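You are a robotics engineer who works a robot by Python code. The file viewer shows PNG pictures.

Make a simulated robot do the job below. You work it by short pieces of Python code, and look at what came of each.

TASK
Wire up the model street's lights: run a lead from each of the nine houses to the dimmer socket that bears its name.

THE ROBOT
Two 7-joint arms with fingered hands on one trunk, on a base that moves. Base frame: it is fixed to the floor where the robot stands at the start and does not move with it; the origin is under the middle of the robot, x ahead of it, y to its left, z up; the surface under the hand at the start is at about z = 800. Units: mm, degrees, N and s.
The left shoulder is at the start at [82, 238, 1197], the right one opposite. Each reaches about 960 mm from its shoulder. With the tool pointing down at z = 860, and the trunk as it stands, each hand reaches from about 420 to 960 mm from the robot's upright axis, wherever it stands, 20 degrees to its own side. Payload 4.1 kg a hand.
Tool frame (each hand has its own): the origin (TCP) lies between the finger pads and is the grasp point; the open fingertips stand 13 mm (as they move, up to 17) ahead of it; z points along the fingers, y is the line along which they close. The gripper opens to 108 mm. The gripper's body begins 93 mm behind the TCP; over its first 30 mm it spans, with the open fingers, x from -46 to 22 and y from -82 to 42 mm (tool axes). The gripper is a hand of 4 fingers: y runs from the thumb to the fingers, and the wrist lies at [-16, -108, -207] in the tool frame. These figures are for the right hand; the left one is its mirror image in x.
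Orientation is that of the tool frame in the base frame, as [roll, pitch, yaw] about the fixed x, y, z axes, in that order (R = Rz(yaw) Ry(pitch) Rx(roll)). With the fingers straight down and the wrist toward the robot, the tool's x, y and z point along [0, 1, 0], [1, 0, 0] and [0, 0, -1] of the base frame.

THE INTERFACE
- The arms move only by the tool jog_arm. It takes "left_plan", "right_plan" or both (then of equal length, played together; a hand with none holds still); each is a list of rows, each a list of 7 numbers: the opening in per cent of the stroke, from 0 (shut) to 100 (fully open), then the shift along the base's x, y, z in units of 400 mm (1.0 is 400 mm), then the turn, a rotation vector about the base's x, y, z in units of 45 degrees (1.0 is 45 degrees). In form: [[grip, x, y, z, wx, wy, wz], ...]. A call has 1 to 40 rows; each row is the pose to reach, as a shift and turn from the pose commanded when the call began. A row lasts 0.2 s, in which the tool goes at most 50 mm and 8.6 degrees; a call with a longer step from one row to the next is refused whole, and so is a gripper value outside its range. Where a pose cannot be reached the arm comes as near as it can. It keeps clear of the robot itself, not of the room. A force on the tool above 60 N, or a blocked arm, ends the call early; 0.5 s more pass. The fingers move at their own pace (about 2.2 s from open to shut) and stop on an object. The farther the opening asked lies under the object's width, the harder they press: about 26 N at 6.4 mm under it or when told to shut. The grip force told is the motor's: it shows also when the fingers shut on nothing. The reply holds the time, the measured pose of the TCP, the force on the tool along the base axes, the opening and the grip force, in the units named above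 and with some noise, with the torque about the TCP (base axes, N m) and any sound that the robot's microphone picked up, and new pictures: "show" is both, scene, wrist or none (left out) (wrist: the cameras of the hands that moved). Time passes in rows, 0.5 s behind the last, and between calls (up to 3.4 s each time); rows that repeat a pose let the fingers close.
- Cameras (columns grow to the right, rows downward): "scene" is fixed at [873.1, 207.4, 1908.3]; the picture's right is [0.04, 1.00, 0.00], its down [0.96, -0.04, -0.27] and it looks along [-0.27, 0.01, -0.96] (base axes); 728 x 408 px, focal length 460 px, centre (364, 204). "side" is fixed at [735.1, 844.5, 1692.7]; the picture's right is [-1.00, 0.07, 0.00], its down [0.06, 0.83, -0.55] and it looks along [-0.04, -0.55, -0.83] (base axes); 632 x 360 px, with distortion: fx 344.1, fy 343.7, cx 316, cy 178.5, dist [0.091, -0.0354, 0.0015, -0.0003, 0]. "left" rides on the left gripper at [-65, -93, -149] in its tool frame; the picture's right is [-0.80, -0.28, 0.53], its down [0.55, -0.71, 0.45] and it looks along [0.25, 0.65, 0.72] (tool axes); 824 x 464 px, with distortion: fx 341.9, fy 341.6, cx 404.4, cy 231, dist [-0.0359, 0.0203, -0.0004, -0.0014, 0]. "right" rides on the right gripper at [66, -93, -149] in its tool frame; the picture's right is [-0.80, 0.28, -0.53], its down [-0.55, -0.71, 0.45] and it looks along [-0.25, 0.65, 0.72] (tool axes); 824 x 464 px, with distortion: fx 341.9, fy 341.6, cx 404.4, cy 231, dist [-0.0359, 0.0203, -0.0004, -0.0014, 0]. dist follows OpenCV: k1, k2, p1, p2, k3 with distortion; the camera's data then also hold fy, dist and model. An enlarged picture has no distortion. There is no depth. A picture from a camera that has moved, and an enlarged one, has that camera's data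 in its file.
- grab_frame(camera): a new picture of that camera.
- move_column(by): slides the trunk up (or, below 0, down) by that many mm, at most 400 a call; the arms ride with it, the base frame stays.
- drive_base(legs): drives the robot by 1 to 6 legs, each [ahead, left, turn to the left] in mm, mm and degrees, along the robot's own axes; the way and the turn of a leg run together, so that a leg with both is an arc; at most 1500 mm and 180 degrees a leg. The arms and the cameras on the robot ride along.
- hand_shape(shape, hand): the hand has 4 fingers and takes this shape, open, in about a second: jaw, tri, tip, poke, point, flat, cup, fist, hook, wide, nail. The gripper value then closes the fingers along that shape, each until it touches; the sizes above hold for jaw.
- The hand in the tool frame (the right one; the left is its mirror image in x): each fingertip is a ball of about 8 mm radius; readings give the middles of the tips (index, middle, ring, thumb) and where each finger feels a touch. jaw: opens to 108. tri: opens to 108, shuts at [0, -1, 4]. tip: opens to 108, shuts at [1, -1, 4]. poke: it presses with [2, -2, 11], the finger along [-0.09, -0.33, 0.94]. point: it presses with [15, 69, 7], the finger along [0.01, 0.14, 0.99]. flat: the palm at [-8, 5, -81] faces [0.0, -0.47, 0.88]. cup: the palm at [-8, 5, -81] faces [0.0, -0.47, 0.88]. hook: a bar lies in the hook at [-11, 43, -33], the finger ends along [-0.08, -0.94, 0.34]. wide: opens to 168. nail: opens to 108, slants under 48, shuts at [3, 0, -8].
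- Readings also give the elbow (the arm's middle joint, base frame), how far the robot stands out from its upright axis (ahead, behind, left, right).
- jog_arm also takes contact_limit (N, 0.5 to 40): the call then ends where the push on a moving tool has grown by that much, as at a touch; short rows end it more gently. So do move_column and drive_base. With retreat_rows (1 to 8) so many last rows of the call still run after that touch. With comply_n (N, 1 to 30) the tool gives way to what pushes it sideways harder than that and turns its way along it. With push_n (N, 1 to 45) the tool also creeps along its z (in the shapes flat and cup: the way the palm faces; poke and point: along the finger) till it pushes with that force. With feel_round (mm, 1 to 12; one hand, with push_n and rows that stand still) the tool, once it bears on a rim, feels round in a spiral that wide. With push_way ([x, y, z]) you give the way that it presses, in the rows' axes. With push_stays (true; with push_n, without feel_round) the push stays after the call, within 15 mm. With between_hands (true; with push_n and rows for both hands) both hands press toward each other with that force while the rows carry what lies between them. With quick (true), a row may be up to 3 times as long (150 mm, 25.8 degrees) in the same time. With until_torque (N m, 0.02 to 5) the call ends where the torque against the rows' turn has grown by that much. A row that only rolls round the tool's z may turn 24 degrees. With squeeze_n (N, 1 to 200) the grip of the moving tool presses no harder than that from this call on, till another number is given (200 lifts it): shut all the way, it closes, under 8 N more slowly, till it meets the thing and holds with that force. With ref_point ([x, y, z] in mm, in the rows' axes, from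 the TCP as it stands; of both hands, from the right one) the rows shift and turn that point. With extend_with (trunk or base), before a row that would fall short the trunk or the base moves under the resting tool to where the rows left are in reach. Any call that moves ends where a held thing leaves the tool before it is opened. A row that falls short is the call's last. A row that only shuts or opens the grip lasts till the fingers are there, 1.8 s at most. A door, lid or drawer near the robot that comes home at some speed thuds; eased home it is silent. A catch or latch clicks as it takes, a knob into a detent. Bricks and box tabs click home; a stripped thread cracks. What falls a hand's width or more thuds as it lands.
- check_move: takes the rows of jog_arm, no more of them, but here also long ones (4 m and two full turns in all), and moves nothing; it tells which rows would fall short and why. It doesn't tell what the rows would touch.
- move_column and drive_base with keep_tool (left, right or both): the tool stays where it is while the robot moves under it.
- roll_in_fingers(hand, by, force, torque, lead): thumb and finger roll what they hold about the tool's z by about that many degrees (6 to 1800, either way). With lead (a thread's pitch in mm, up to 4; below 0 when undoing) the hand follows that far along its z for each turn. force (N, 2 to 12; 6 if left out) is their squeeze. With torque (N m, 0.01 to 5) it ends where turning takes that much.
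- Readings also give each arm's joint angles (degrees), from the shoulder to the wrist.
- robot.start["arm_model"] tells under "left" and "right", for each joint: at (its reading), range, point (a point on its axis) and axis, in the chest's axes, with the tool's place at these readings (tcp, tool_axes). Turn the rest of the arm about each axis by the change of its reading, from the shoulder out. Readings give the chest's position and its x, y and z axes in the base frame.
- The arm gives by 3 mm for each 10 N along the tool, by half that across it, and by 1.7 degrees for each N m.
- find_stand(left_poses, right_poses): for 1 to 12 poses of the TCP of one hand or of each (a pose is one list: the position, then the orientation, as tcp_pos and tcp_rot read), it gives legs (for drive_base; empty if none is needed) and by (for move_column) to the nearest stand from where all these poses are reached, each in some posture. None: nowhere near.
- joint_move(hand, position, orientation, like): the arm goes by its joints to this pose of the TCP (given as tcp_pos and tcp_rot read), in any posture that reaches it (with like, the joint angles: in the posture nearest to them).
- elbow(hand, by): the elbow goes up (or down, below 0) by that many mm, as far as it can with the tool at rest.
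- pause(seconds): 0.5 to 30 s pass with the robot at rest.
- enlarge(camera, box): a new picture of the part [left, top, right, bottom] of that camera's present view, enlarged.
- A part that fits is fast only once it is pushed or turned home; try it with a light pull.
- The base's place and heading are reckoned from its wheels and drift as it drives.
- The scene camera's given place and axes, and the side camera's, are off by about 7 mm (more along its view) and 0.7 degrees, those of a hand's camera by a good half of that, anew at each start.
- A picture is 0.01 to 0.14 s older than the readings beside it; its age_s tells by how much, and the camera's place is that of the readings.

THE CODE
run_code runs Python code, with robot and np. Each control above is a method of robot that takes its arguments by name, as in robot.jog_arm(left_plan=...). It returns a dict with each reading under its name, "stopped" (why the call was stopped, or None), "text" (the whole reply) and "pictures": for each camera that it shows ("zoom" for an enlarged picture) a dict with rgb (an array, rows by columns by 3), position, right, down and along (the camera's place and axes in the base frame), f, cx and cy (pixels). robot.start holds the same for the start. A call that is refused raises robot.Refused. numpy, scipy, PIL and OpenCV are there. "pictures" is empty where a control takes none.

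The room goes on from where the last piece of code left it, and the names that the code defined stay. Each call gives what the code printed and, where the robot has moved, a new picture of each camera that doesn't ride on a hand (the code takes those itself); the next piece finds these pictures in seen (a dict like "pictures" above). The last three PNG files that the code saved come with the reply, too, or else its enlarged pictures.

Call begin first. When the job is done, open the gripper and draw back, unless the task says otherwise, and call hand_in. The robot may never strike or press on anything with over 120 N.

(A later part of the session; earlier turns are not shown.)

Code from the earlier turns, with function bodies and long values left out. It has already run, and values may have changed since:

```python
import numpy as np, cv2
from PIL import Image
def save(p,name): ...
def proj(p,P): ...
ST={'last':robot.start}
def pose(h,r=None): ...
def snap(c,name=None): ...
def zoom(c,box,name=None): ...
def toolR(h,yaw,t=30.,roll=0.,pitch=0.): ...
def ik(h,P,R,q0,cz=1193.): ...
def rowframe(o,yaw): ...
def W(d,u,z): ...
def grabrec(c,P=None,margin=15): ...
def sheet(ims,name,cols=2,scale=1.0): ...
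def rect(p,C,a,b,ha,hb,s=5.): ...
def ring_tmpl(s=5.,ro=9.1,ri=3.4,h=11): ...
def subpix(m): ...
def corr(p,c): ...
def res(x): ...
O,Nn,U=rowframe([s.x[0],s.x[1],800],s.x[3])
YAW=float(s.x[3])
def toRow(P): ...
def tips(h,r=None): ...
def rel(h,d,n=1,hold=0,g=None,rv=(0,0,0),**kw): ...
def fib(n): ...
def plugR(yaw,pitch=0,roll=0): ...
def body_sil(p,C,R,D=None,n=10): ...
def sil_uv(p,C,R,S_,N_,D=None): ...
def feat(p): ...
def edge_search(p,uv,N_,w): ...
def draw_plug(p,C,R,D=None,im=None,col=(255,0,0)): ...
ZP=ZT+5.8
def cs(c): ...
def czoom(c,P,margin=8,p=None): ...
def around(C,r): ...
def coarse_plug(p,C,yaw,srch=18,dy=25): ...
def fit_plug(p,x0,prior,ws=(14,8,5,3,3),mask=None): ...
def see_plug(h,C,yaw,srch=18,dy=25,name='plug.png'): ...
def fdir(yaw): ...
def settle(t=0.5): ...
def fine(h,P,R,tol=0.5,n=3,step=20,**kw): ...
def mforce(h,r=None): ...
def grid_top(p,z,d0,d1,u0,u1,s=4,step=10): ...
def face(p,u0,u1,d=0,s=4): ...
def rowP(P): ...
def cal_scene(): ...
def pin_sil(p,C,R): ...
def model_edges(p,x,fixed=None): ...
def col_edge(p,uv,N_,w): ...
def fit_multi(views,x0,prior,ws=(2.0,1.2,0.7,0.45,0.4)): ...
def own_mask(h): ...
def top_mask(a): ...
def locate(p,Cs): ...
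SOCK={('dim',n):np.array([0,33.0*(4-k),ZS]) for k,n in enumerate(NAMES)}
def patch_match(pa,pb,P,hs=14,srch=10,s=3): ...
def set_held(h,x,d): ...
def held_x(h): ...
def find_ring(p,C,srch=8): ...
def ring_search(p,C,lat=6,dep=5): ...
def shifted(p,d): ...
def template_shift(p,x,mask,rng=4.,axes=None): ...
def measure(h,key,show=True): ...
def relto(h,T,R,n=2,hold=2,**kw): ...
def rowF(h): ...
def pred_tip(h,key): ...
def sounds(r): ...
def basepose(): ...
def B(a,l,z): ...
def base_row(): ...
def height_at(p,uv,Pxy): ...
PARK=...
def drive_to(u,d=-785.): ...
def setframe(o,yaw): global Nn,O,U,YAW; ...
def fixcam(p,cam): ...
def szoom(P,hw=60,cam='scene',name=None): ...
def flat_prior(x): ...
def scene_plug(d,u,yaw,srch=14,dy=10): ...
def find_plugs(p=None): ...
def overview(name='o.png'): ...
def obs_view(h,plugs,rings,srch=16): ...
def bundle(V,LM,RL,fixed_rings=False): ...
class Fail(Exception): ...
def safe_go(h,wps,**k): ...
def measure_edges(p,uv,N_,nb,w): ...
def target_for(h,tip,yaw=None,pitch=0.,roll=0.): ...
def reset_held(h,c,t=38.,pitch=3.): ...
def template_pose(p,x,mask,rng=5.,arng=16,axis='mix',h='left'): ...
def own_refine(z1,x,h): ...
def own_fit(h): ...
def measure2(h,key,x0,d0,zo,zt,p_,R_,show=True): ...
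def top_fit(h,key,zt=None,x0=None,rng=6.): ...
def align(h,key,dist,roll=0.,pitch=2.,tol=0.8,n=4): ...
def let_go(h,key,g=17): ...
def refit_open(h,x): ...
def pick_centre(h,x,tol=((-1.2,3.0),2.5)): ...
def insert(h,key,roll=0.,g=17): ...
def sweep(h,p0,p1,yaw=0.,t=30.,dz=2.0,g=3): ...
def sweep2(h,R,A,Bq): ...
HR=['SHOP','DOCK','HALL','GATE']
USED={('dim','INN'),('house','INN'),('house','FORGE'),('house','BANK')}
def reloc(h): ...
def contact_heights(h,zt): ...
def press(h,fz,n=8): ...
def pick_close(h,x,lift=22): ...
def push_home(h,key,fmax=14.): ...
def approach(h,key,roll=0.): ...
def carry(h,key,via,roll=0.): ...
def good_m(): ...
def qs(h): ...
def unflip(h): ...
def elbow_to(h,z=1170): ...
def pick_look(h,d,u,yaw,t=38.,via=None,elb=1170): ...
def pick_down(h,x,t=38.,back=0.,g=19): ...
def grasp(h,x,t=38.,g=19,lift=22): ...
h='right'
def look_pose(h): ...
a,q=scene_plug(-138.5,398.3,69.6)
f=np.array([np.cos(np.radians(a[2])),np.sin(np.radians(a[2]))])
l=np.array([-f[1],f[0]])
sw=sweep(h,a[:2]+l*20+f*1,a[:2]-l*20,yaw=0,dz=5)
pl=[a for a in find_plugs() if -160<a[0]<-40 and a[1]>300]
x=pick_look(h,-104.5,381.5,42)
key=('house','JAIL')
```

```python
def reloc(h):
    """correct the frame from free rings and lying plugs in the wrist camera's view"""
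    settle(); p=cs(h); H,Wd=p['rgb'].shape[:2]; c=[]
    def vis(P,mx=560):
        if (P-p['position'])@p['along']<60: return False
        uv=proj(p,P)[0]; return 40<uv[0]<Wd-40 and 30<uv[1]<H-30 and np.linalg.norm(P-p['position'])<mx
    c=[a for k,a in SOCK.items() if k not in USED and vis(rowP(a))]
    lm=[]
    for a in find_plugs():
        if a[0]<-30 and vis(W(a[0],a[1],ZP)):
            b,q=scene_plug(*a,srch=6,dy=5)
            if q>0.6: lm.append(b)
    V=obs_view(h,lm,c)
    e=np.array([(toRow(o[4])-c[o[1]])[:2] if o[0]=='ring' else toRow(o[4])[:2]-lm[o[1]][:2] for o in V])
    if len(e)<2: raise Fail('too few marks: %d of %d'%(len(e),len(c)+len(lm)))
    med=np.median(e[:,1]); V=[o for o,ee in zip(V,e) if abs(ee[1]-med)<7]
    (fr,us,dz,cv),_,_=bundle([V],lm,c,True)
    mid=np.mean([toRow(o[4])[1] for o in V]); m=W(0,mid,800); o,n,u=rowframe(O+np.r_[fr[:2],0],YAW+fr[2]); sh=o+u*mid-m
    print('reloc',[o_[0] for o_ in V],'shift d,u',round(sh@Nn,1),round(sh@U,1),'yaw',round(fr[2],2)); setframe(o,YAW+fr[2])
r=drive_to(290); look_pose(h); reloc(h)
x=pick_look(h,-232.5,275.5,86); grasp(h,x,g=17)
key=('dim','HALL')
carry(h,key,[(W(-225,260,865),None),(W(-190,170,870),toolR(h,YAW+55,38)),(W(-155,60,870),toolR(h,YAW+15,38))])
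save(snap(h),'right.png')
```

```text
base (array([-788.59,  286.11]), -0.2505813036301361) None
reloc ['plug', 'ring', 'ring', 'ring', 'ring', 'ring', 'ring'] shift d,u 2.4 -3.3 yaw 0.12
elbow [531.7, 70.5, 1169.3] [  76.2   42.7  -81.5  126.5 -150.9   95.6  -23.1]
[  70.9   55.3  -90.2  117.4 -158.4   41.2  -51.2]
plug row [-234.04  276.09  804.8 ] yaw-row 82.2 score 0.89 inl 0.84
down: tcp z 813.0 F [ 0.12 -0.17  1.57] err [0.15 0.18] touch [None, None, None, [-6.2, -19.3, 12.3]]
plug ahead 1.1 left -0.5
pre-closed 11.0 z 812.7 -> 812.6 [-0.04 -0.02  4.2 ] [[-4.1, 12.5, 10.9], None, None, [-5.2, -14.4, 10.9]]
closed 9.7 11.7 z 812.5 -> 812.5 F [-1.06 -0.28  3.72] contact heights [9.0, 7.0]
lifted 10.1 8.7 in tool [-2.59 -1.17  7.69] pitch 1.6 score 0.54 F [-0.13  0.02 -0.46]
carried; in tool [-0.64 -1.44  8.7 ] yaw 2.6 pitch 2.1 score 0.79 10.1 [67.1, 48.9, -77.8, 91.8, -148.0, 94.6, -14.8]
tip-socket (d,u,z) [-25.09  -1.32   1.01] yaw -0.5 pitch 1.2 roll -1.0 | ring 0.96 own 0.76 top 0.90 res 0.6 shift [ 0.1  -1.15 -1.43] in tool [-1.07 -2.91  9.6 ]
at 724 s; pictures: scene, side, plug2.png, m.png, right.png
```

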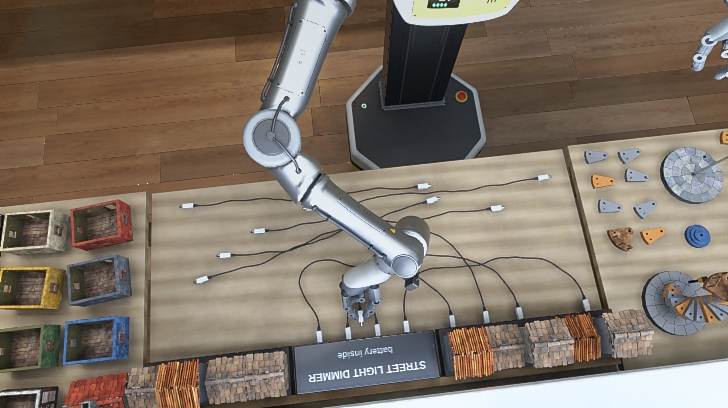

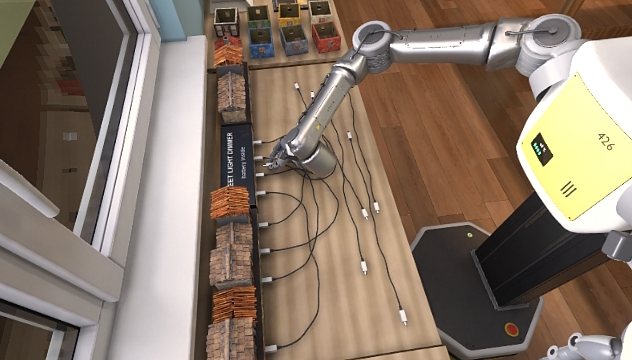

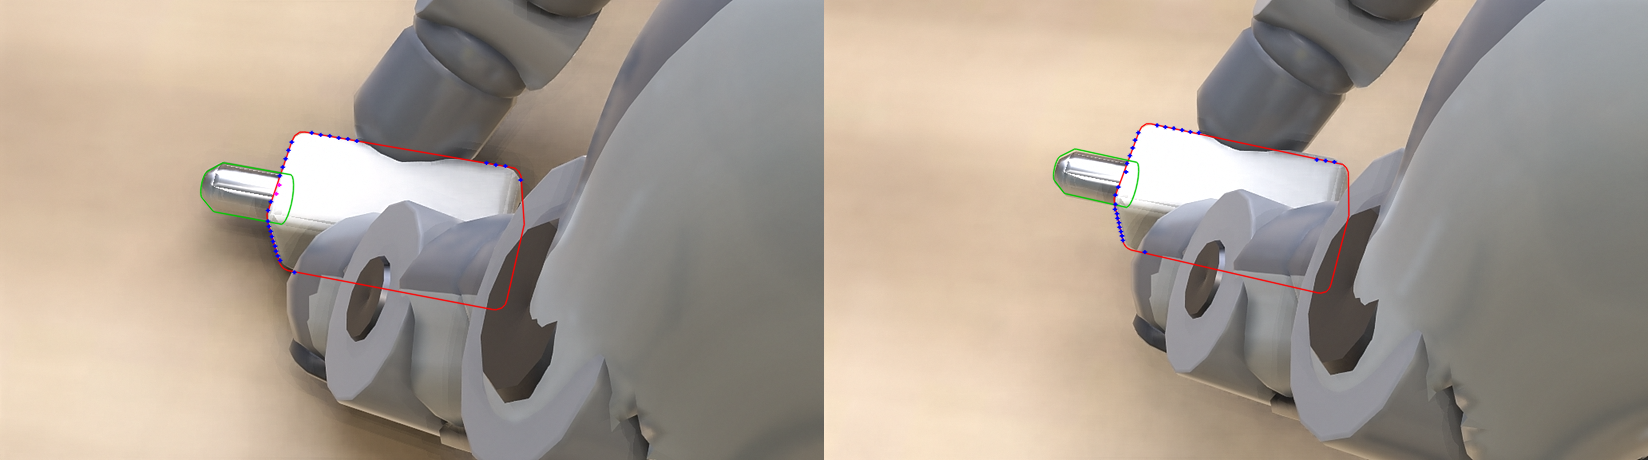

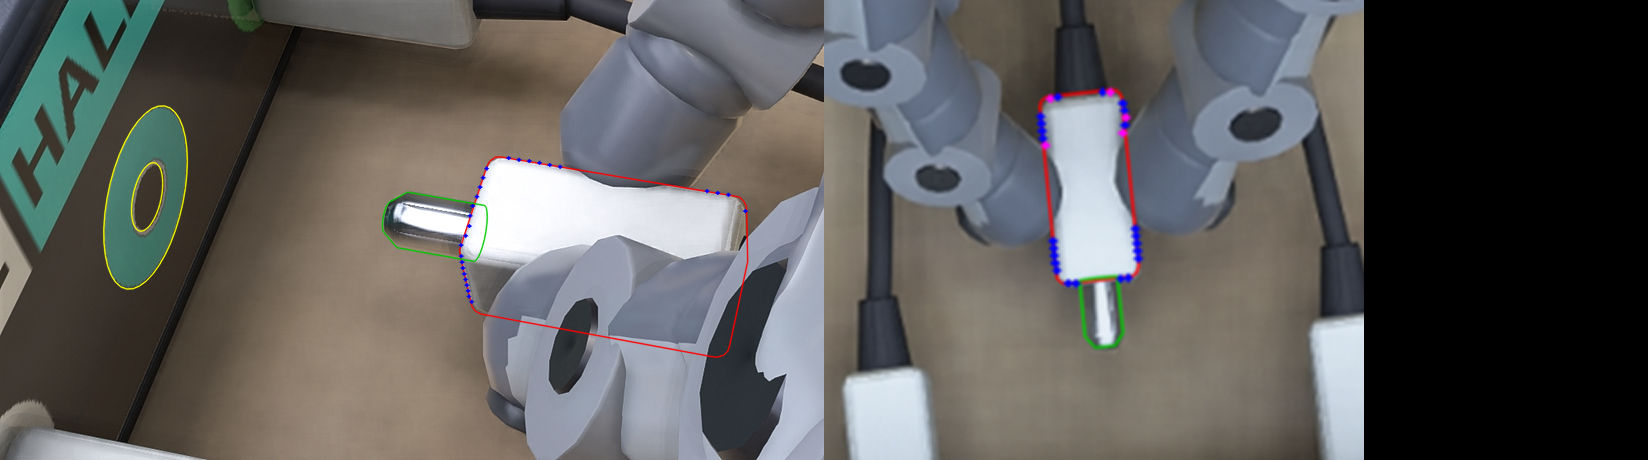

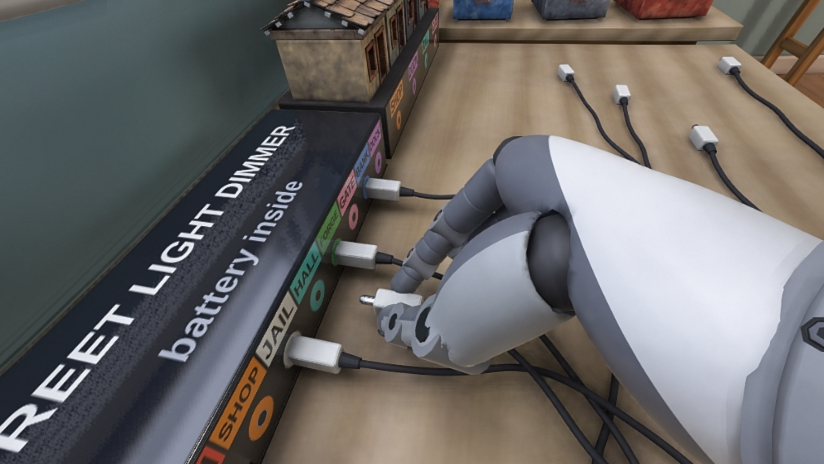

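```python
insert(h,key,g=14); USED.add(key)
safe_go(h,[(W(-200,0,950),toolR(h,YAW+20,35)),(W(-330,-60,1020),toolR(h,YAW+30,25))],quiet=True,g=21)
overview()
```

```text
tip-socket (d,u,z) [-10.85   0.52   0.06] yaw -0.4 pitch 1.4 roll -1.4 | ring 0.93 own 0.77 top 0.93 res 0.2 shift [-0.02 -3.06 -0.67] in tool [-1.6  -3.58  9.83]
4 [ 0.9  -0.45  0.6 ] F [-1.54  0.49 -0.17]  9.4 8.7 [] 
5 [ 2.5  -0.38 -0.3 ] F [-2.64  0.81  0.19]  9.1 18.7 [] 
6 [ 4.46  1.15 -0.84] F [-4.05  0.35  0.97] depth 3.3 u 0.1 yaw -1.4 8.4 19.1 [] 
7 [ 4.09 -0.23 -0.24] F [-5.43  0.57  1.54] depth 4.0 u 0.1 yaw -1.4 8.4 19.3 [] 
8 [ 6.35  0.67 -1.05] F [-7.82  0.04  2.25] depth 5.0 u 0.1 yaw -1.8 8.4 19.1 [] 
9 [6.51 1.82 0.4 ] F [-9.86 -0.42  1.92] depth 5.6 u 0.2 yaw -1.5 7.9 25.3 [] 
10 [10.37  0.86 -1.35] F [-7.75 -0.03  2.1 ] depth 8.7 u 0.2 yaw -1.2 7.9 25.0 ['heard: snap'] 
11 [11.31  1.61 -1.35] F [-8.28 -0.46  3.01] depth 9.2 u 0.1 yaw -1.5 7.9 25.5 [] 
12 [11.71 -0.22 -1.25] F [-10.74  -0.5    3.41] depth 10.6 u -0.0 yaw -1.0 8.8 24.9 [] 
pull [ 3.03 -0.33  1.  ] depth 9.4 []
open 14.7 [ 0.67 -0.17  0.39] None
seated depth 9.2 u 0.1 yaw -0.1
at 756 s; pictures: scene, side, pre.png, m.png, o.png
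```

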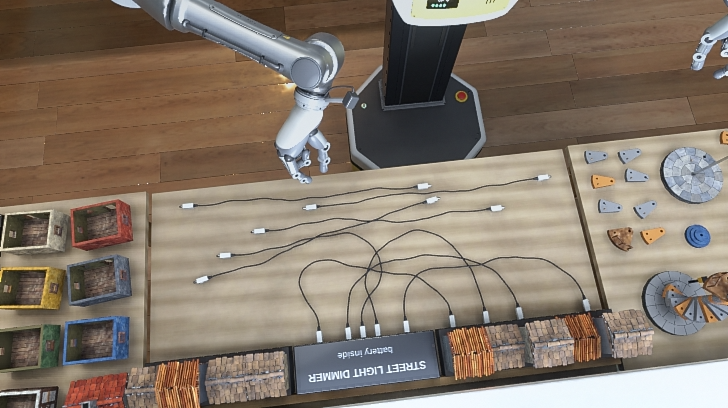

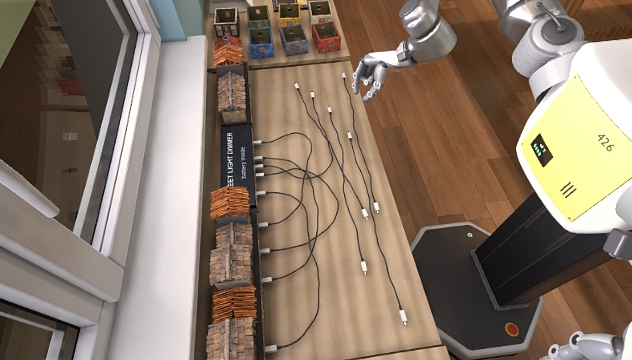

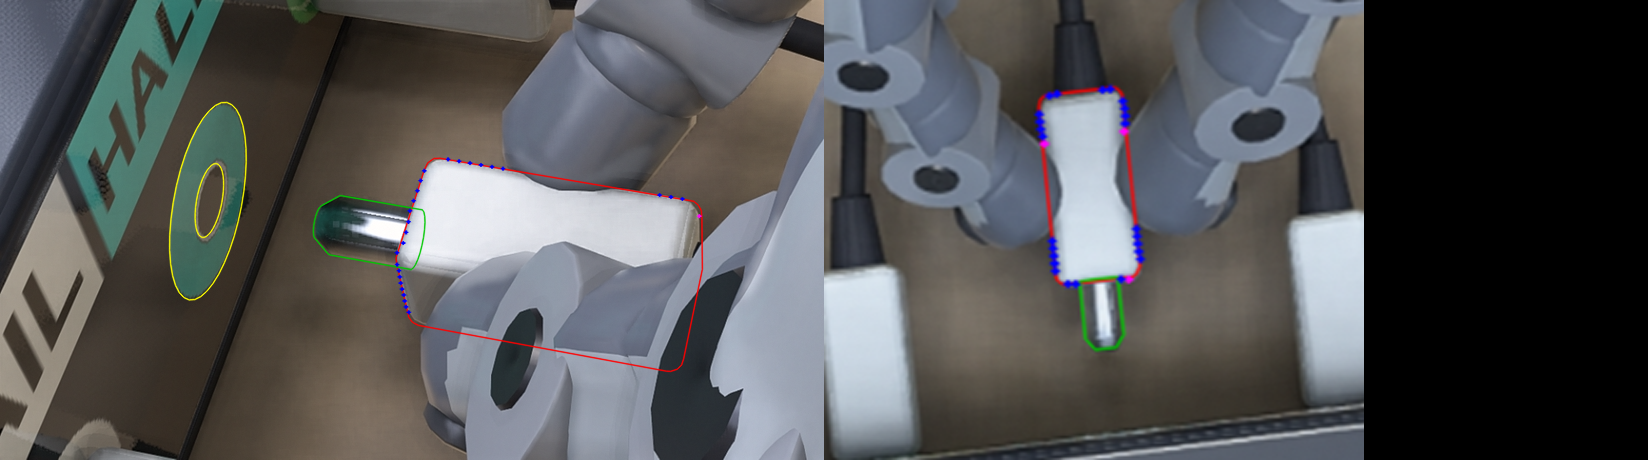

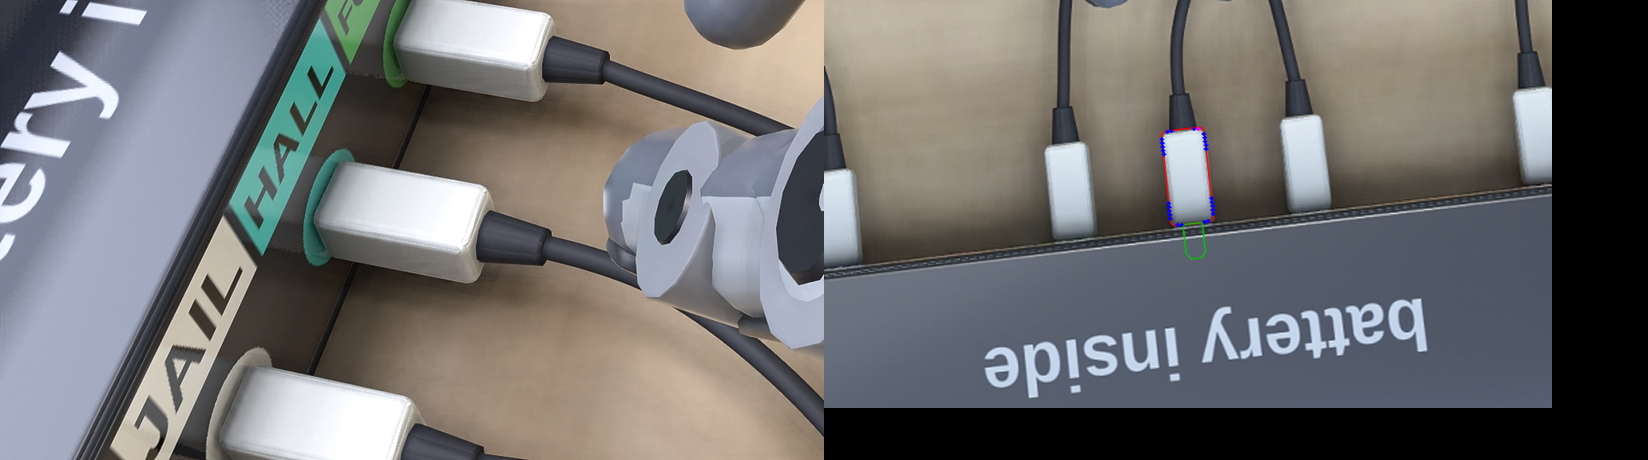

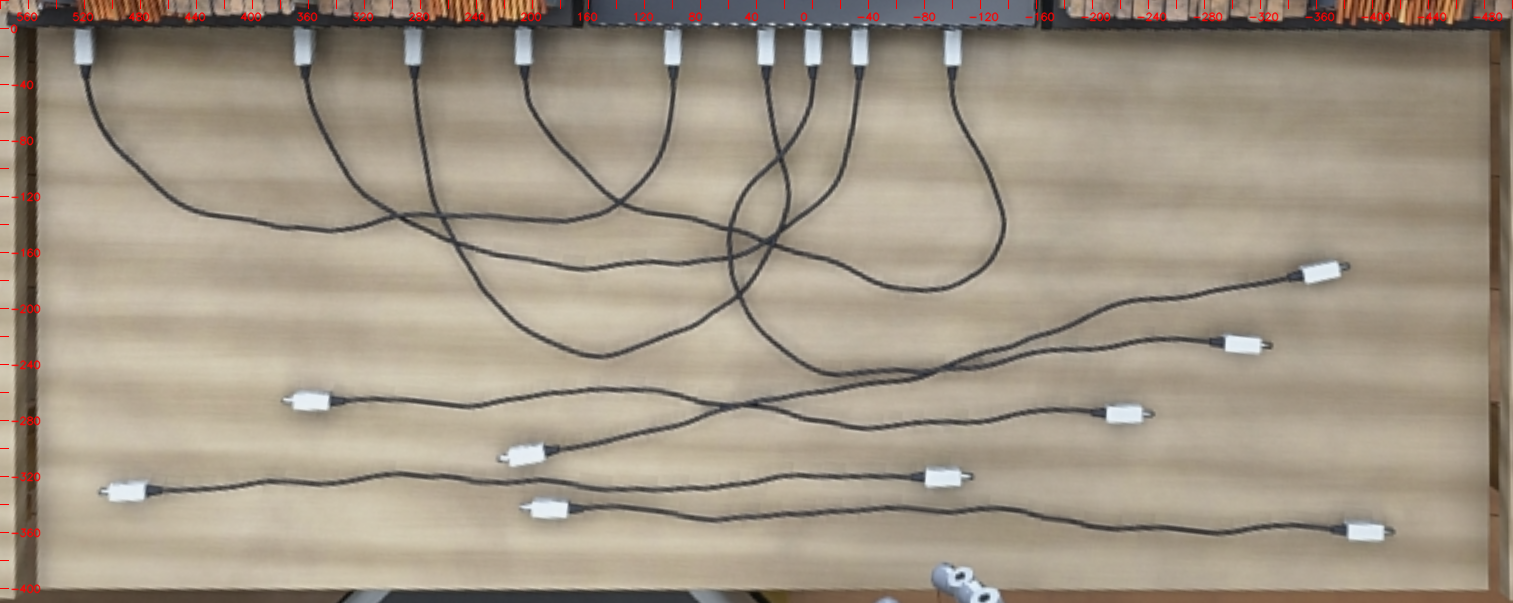

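```python
def switch(to,u):
    other='left' if to=='right' else 'right'
    p,_=pose(other)
    if np.linalg.norm(p-PARK[other]()[0])>30: safe_go(other,[PARK[other]()],g=21,quiet=True)
    p,_=pose(to)
    if p[2]<990: raise Fail('hand low')
    r=drive_to(u)
    if r['stopped']: raise Fail(r['stopped'])
    look_pose(to); reloc(to); return to
def near_plug(d,u,tol=30):
    pl=[a for a in find_plugs() if np.hypot(a[0]-d,a[1]-u)<tol]; print(pl); return pl[0]
h=switch('left',-540)
x=pick_look(h,-225.5,-306,-92); grasp(h,x)
key=('house','HALL')
carry(h,key,[(W(-215,-305,860),None),(W(-165,-325,862),toolR(h,YAW-50,38)),(W(-125,-350,858),toolR(h,YAW-15,38))])
insert(h,key); USED.add(key)
safe_go(h,[(W(-200,-330,950),toolR(h,YAW-20,35)),(W(-330,-200,1020),toolR(h,YAW-30,25))],quiet=True,g=21)
overview()
```

```text
base (array([-784.36, -551.21]), -0.46628873626638967) None
reloc ['plug', 'plug', 'plug', 'ring', 'ring', 'ring', 'ring', 'ring', 'ring'] shift d,u 1.0 -8.3 yaw 0.03
elbow [328.3, 202.1, 1180.2] [  44.9   82.4  -56.2  130.4 -150.2   59.4  -50.6]
[  33.6   79.5  -64.4  100.6  -64.9   12.8 -171.2]
plug row [-223.63 -305.23  804.8 ] yaw-row -93.5 score 0.92 inl 0.89
down: tcp z 813.0 F [-0.31  0.47  1.  ] err [-0.41  0.84] touch None
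plug ahead 1.2 left -1.7
pre-closed 12.8 z 813.2 -> 812.5 [-0.9  -0.03  4.66] [[-1.0, 5.5, 4.6], None, None, [4.4, -14.0, 11.5]]
closed 10.0 11.5 z 812.4 -> 812.4 F [-1.27 -0.06  4.23] contact heights [8.4, 6.8]
lifted 8.9 19.4 in tool [0.01 1.15 7.84] pitch 1.7 score 0.70 F [0.04 0.01 0.11]
carried; in tool [3.32 1.82 6.03] yaw 0.2 pitch 2.5 score 0.51 8.8 [61.1, 35.6, -64.3, 90.7, -158.1, 109.3, -19.3]
tip-socket (d,u,z) [-25.35  -2.03  -1.15] yaw -4.1 pitch -6.0 roll 0.1 | ring 0.97 own 0.52 top 0.70 res 1.0 shift [-0.77  1.11 -0.01] in tool [ 2.99 -0.81  7.57]
tip-socket (d,u,z) [-10.7    0.5    0.48] yaw 2.9 pitch 7.6 roll 0.7 | ring 0.96 own 0.62 top 0.63 res 1.4 shift [-1.48 -0.63 -1.08] in tool [2.31 0.95 7.58]
tip-socket (d,u,z) [-10.75   0.29   1.3 ] yaw 0.1 pitch 4.2 roll -1.2 | ring 0.96 own 0.60 top 0.74 res 1.3 shift [-0.65 -0.07 -1.27] in tool [ 2.16 -0.25  8.82]
tip-socket (d,u,z) [-10.61  -0.23  -0.8 ] yaw -0.1 pitch 2.9 roll -2.7 | ring 0.96 own 0.60 top 0.76 res 1.3 shift [-1.33 -0.95 -1.05] in tool [2.24 1.15 8.52]
tip-socket (d,u,z) [-11.51   0.13   0.19] yaw -0.2 pitch 2.9 roll -2.4 | ring 0.96 own 0.64 top 0.75 res 1.2 shift [-0.83 -0.23 -0.16] in tool [3.16 0.82 8.91]
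5 [2.25 0.84 0.59] F [-2.25  1.54 -0.73]  10.1 19.0 [] 
6 [ 2.87 -0.6  -0.31] F [-3.16  1.6  -0.22]  10.6 18.9 [] 
7 [ 4.16  1.13 -1.01] F [-4.94  1.06  0.72] depth 2.5 u 1.1 yaw 0.1 10.7 19.1 [] 
8 [ 6.39  1.61 -0.21] F [-6.91  0.48  1.48] depth 3.4 u 0.8 yaw -1.3 11.0 19.2 [] 
9 [ 6.8   1.69 -0.71] F [-8.84  1.42  1.64] depth 3.9 u 0.9 yaw -2.3 9.8 25.0 [] 
10 [ 6.48  1.31 -2.71] F [-11.42   0.28   2.58] depth 4.3 u 0.7 yaw -3.7 9.8 25.1 [] 
11 [ 7.63  0.25 -2.46] F [-10.42  -0.11   3.15] depth 5.3 u 0.6 yaw -4.1 9.8 25.2 [] 
12 [ 9.1   1.33 -1.56] F [-10.44  -0.8    3.5 ] depth 6.1 u 0.6 yaw -3.8 9.8 25.1 [] 
13 [ 9.37  2.76 -1.56] F [-9.35  0.22  3.28] depth 7.3 u 0.6 yaw -3.8 9.8 25.2 ['heard: snap'] 
pull [ 2.4  -0.37  2.61] depth 7.6 []
open 18.2 [ 0.5  -0.1   0.74] None
seated depth 7.7 u 0.9 yaw -1.7
at 838 s; pictures: scene, side, pre.png, m.png, o.png
```

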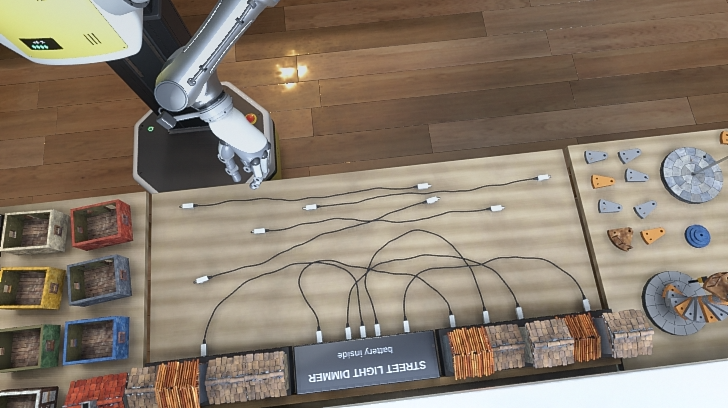

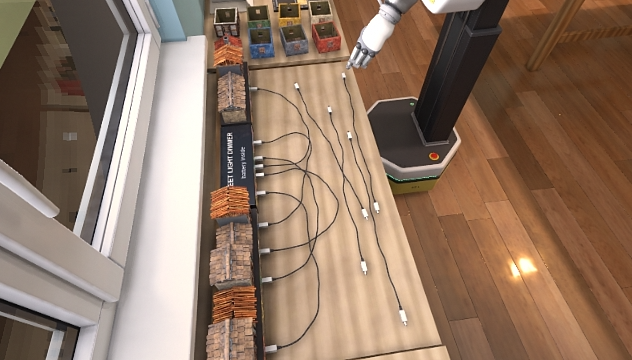

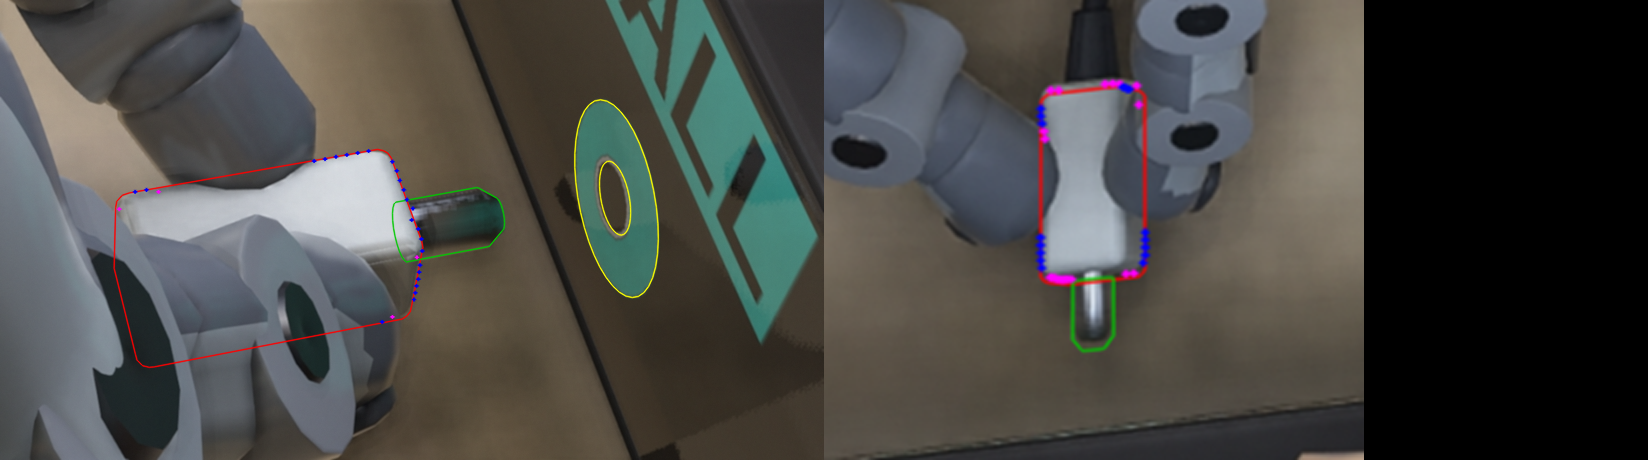

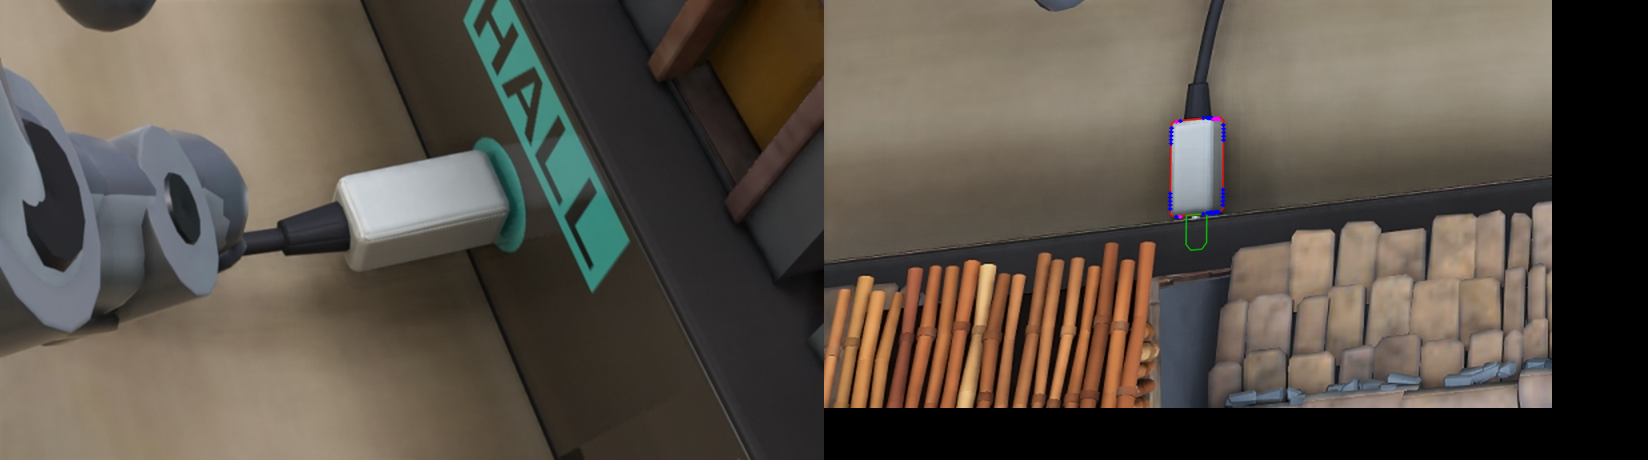

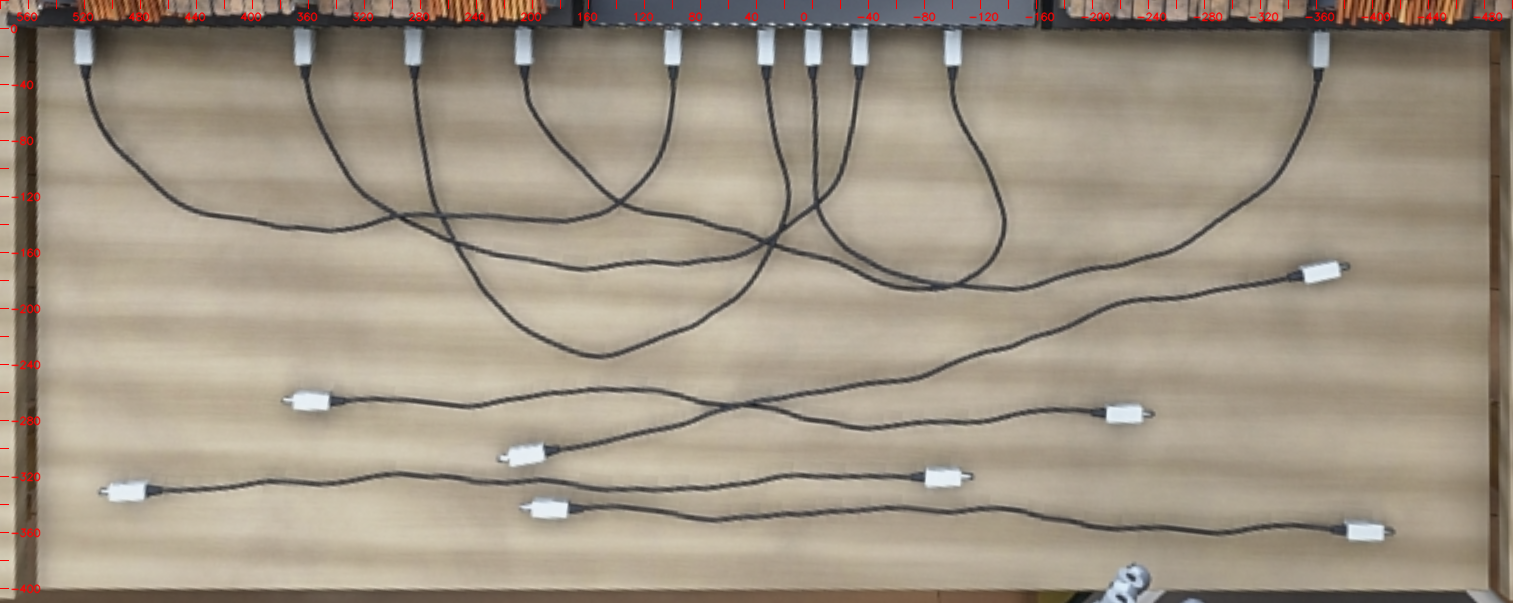

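```python
for n in HR: SOCK['house',n][1]+=0.6
h=switch('right',200)
x=pick_look(h,-303,203,102)
pick_down(h,x,back=0.0,g=14.5)
z=czoom(h,around(x[:3],40),4); save(z,'plug2.png')
```

```text
base (array([-784.63,  206.59]), -0.8939358492638956) None
reloc ['ring', 'ring', 'ring', 'ring', 'ring', 'ring'] shift d,u 1.0 -0.4 yaw -1.03
elbow [522.8, -50.7, 1147.9] [  71.9   45.7  -78.9  137.  -155.1   91.1  -32. ]
[  68.6   57.1  -88.3  119.5 -149.9   31.4  -69.7]
plug row [-308.69  200.13  804.8 ] yaw-row 99.5 score 0.88 inl 0.76
down: tcp z 815.0 F [-0.17  0.41  1.23] err [-0.27 -0.91] touch None
at 856 s; pictures: scene, side, plug.png, plug2.png
```

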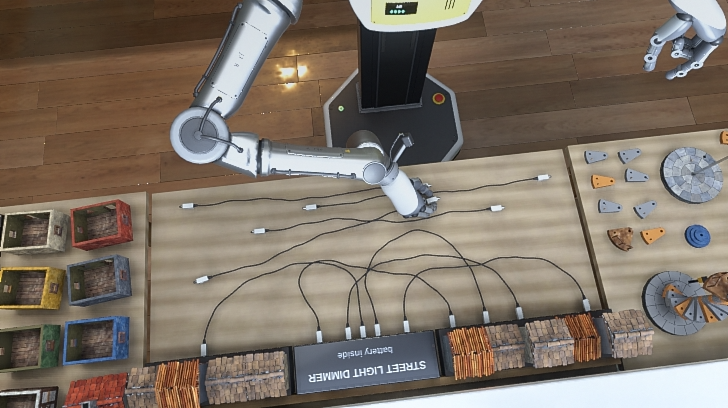

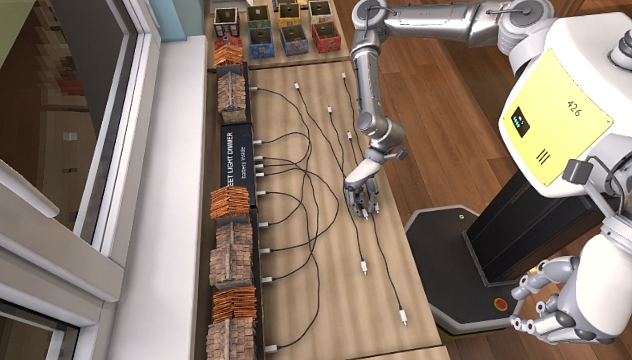

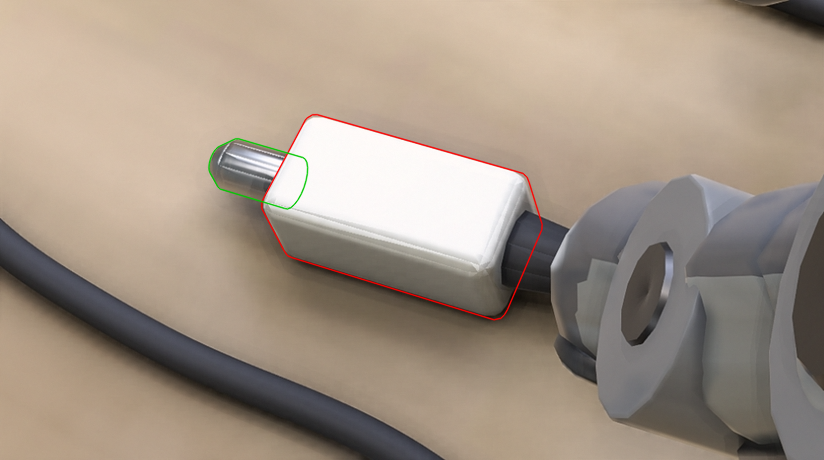

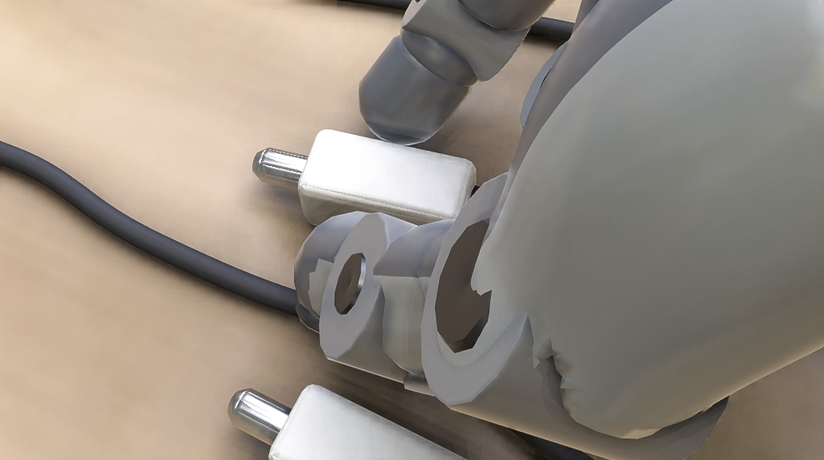

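```python
print(ST['last'][h+'_opening'],ST['last'][h+'_fingertips'])
rel(h,[0,0,1.5],hold=0)
r=rel(h,[0,0,0],g=11.5,hold=4,squeeze_n=12); print(r[h+'_opening'],pose(h)[0][2],rowF(h),r.get(h+'_touch'))
press(h,2.5); r=ST['last']; print(r[h+'_opening'],pose(h)[0][2],rowF(h),r.get(h+'_touch'))
z=czoom(h,around(x[:3],40),4); save(z,'plug2.png')
szoom(x[:3],25,'side','zd.png')
```

```text
17.3 [[0.7, 15.2, 3.6], [-9.9, -4.0, -51.2], [-27.4, -8.5, -59.6], [0.8, -16.0, 2.9]]
11.7 815.3 [-0.    0.16  0.05] None
13.1 813.2 [0.32 1.19 2.54] None
at 863 s; pictures: scene, side, plug2.png, zd.png
```

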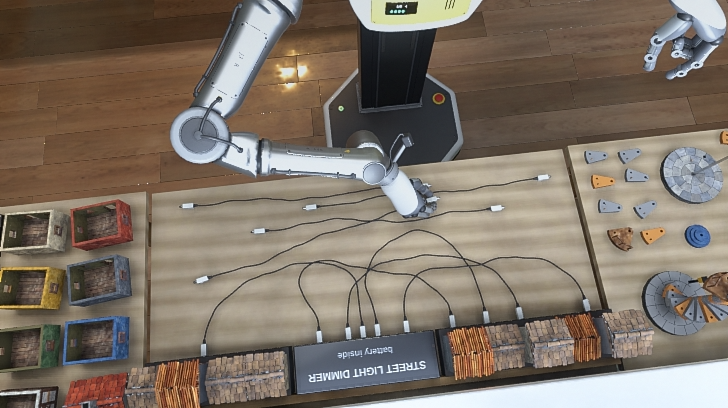

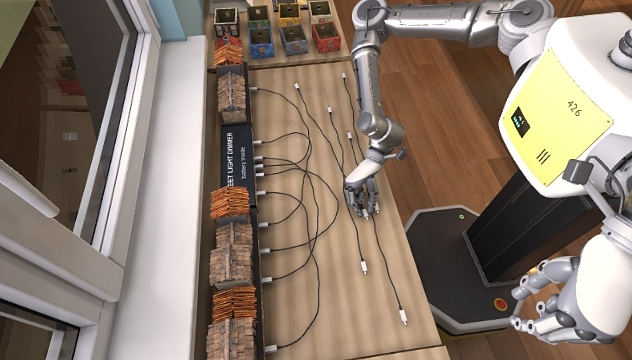

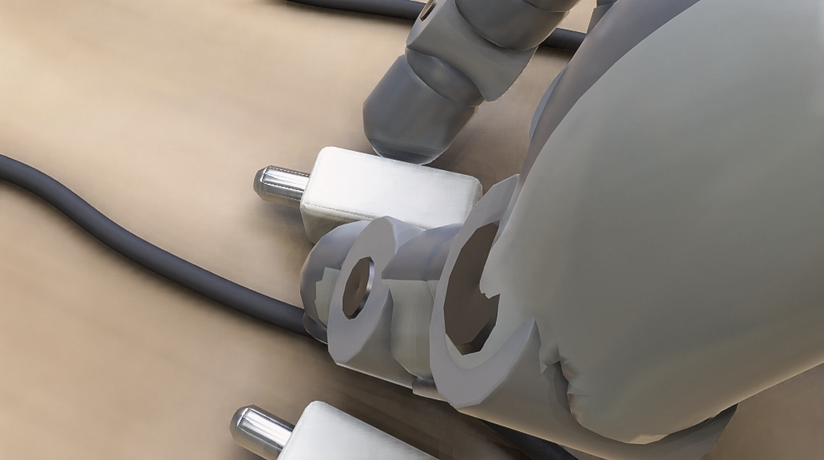

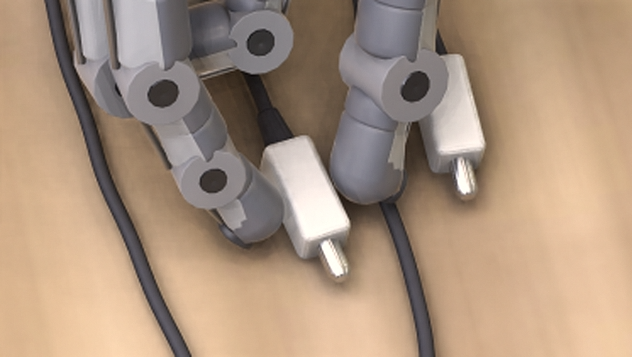

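```python
rel(h,[0,0,3],hold=0); rel(h,-fdir(x[3]+90)*7.5,n=3,hold=2); press(h,1.0)
r=ST['last']; print(r[h+'_opening'],pose(h)[0][2],rowF(h),r.get(h+'_touch'))
x[:3]+=-fdir(x[3]+90)*6
x,ef,el,im=refit_open(h,x); print(ef,el); Image.fromarray(im).save('plug.png')
szoom(x[:3],25,'side','zd.png')
```

```text
13.1 812.6 [ 0.58 -0.13  2.55] [[0.8, 6.0, 3.3], None, None, [-5.4, -12.9, 10.0]]
-0.3087305275779445 1.2738124670708761
at 870 s; pictures: scene, side, plug.png, zd.png
```

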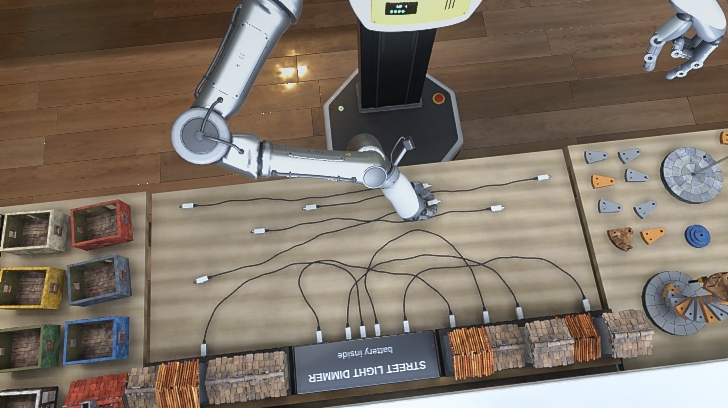

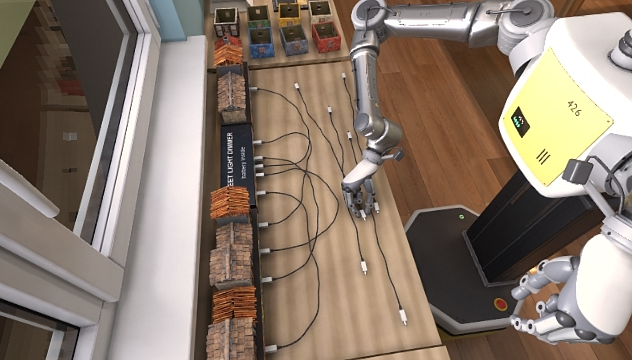

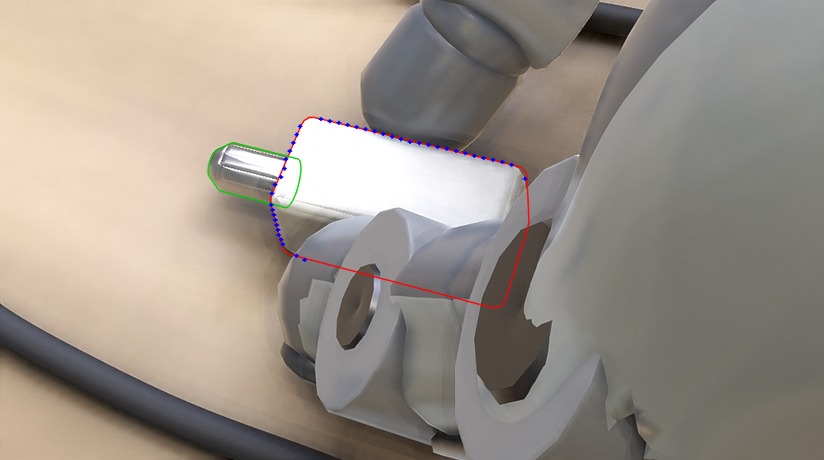

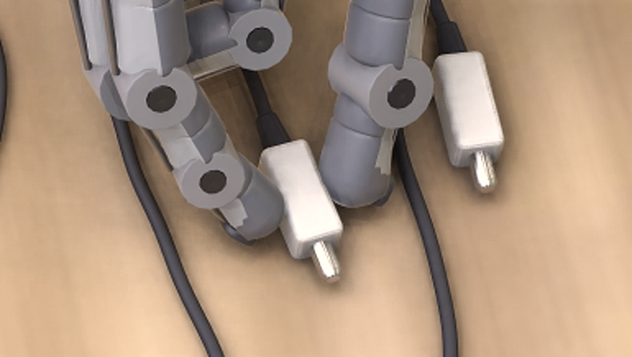

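```python
pick_close(h,x)
key=('dim','GATE')
safe_go(h,[(W(-290,190,865),None),(W(-235,110,872),toolR(h,YAW+60,38)),(W(-170,0,872),toolR(h,YAW+20,38))],step=25,astep=6,hold=1)
reloc(h)
carry(h,key,[])
insert(h,key,g=14); USED.add(key)
safe_go(h,[(W(-200,-60,950),toolR(h,YAW+20,35)),(W(-330,-140,1020),toolR(h,YAW+30,25))],quiet=True,g=21)
overview()
```

```text
pre-closed 13.1 z 812.6 -> 812.7 [-0.04  0.04  4.6 ] [[0.8, 6.4, 4.3], None, None, [-6.4, -14.6, 11.1]]
closed 10.8 12.3 z 812.2 -> 812.2 F [-0.64 -0.03  4.27] contact heights [8.9, 7.4]
lifted 9.9 19.0 in tool [-1.59  0.91  7.2 ] pitch 15.6 score 0.42 F [ 0.02  0.42 -0.15]
Traceback (most recent call last):
  File "code85", line 2, in <module>
    pick_close(h,x)
    ~~~~~~~~~~^^^^^
  File "code65", line 20, in pick_close
    if ST['own']<0.42 or not 4<r[h+'_opening']<13: raise Fail('grasp doubtful')
                                                   ^^^^^^^^^^^^^^^^^^^^^^^^^^^^
Fail: grasp doubtful
at 878 s; pictures: scene, side, plug2.png
```

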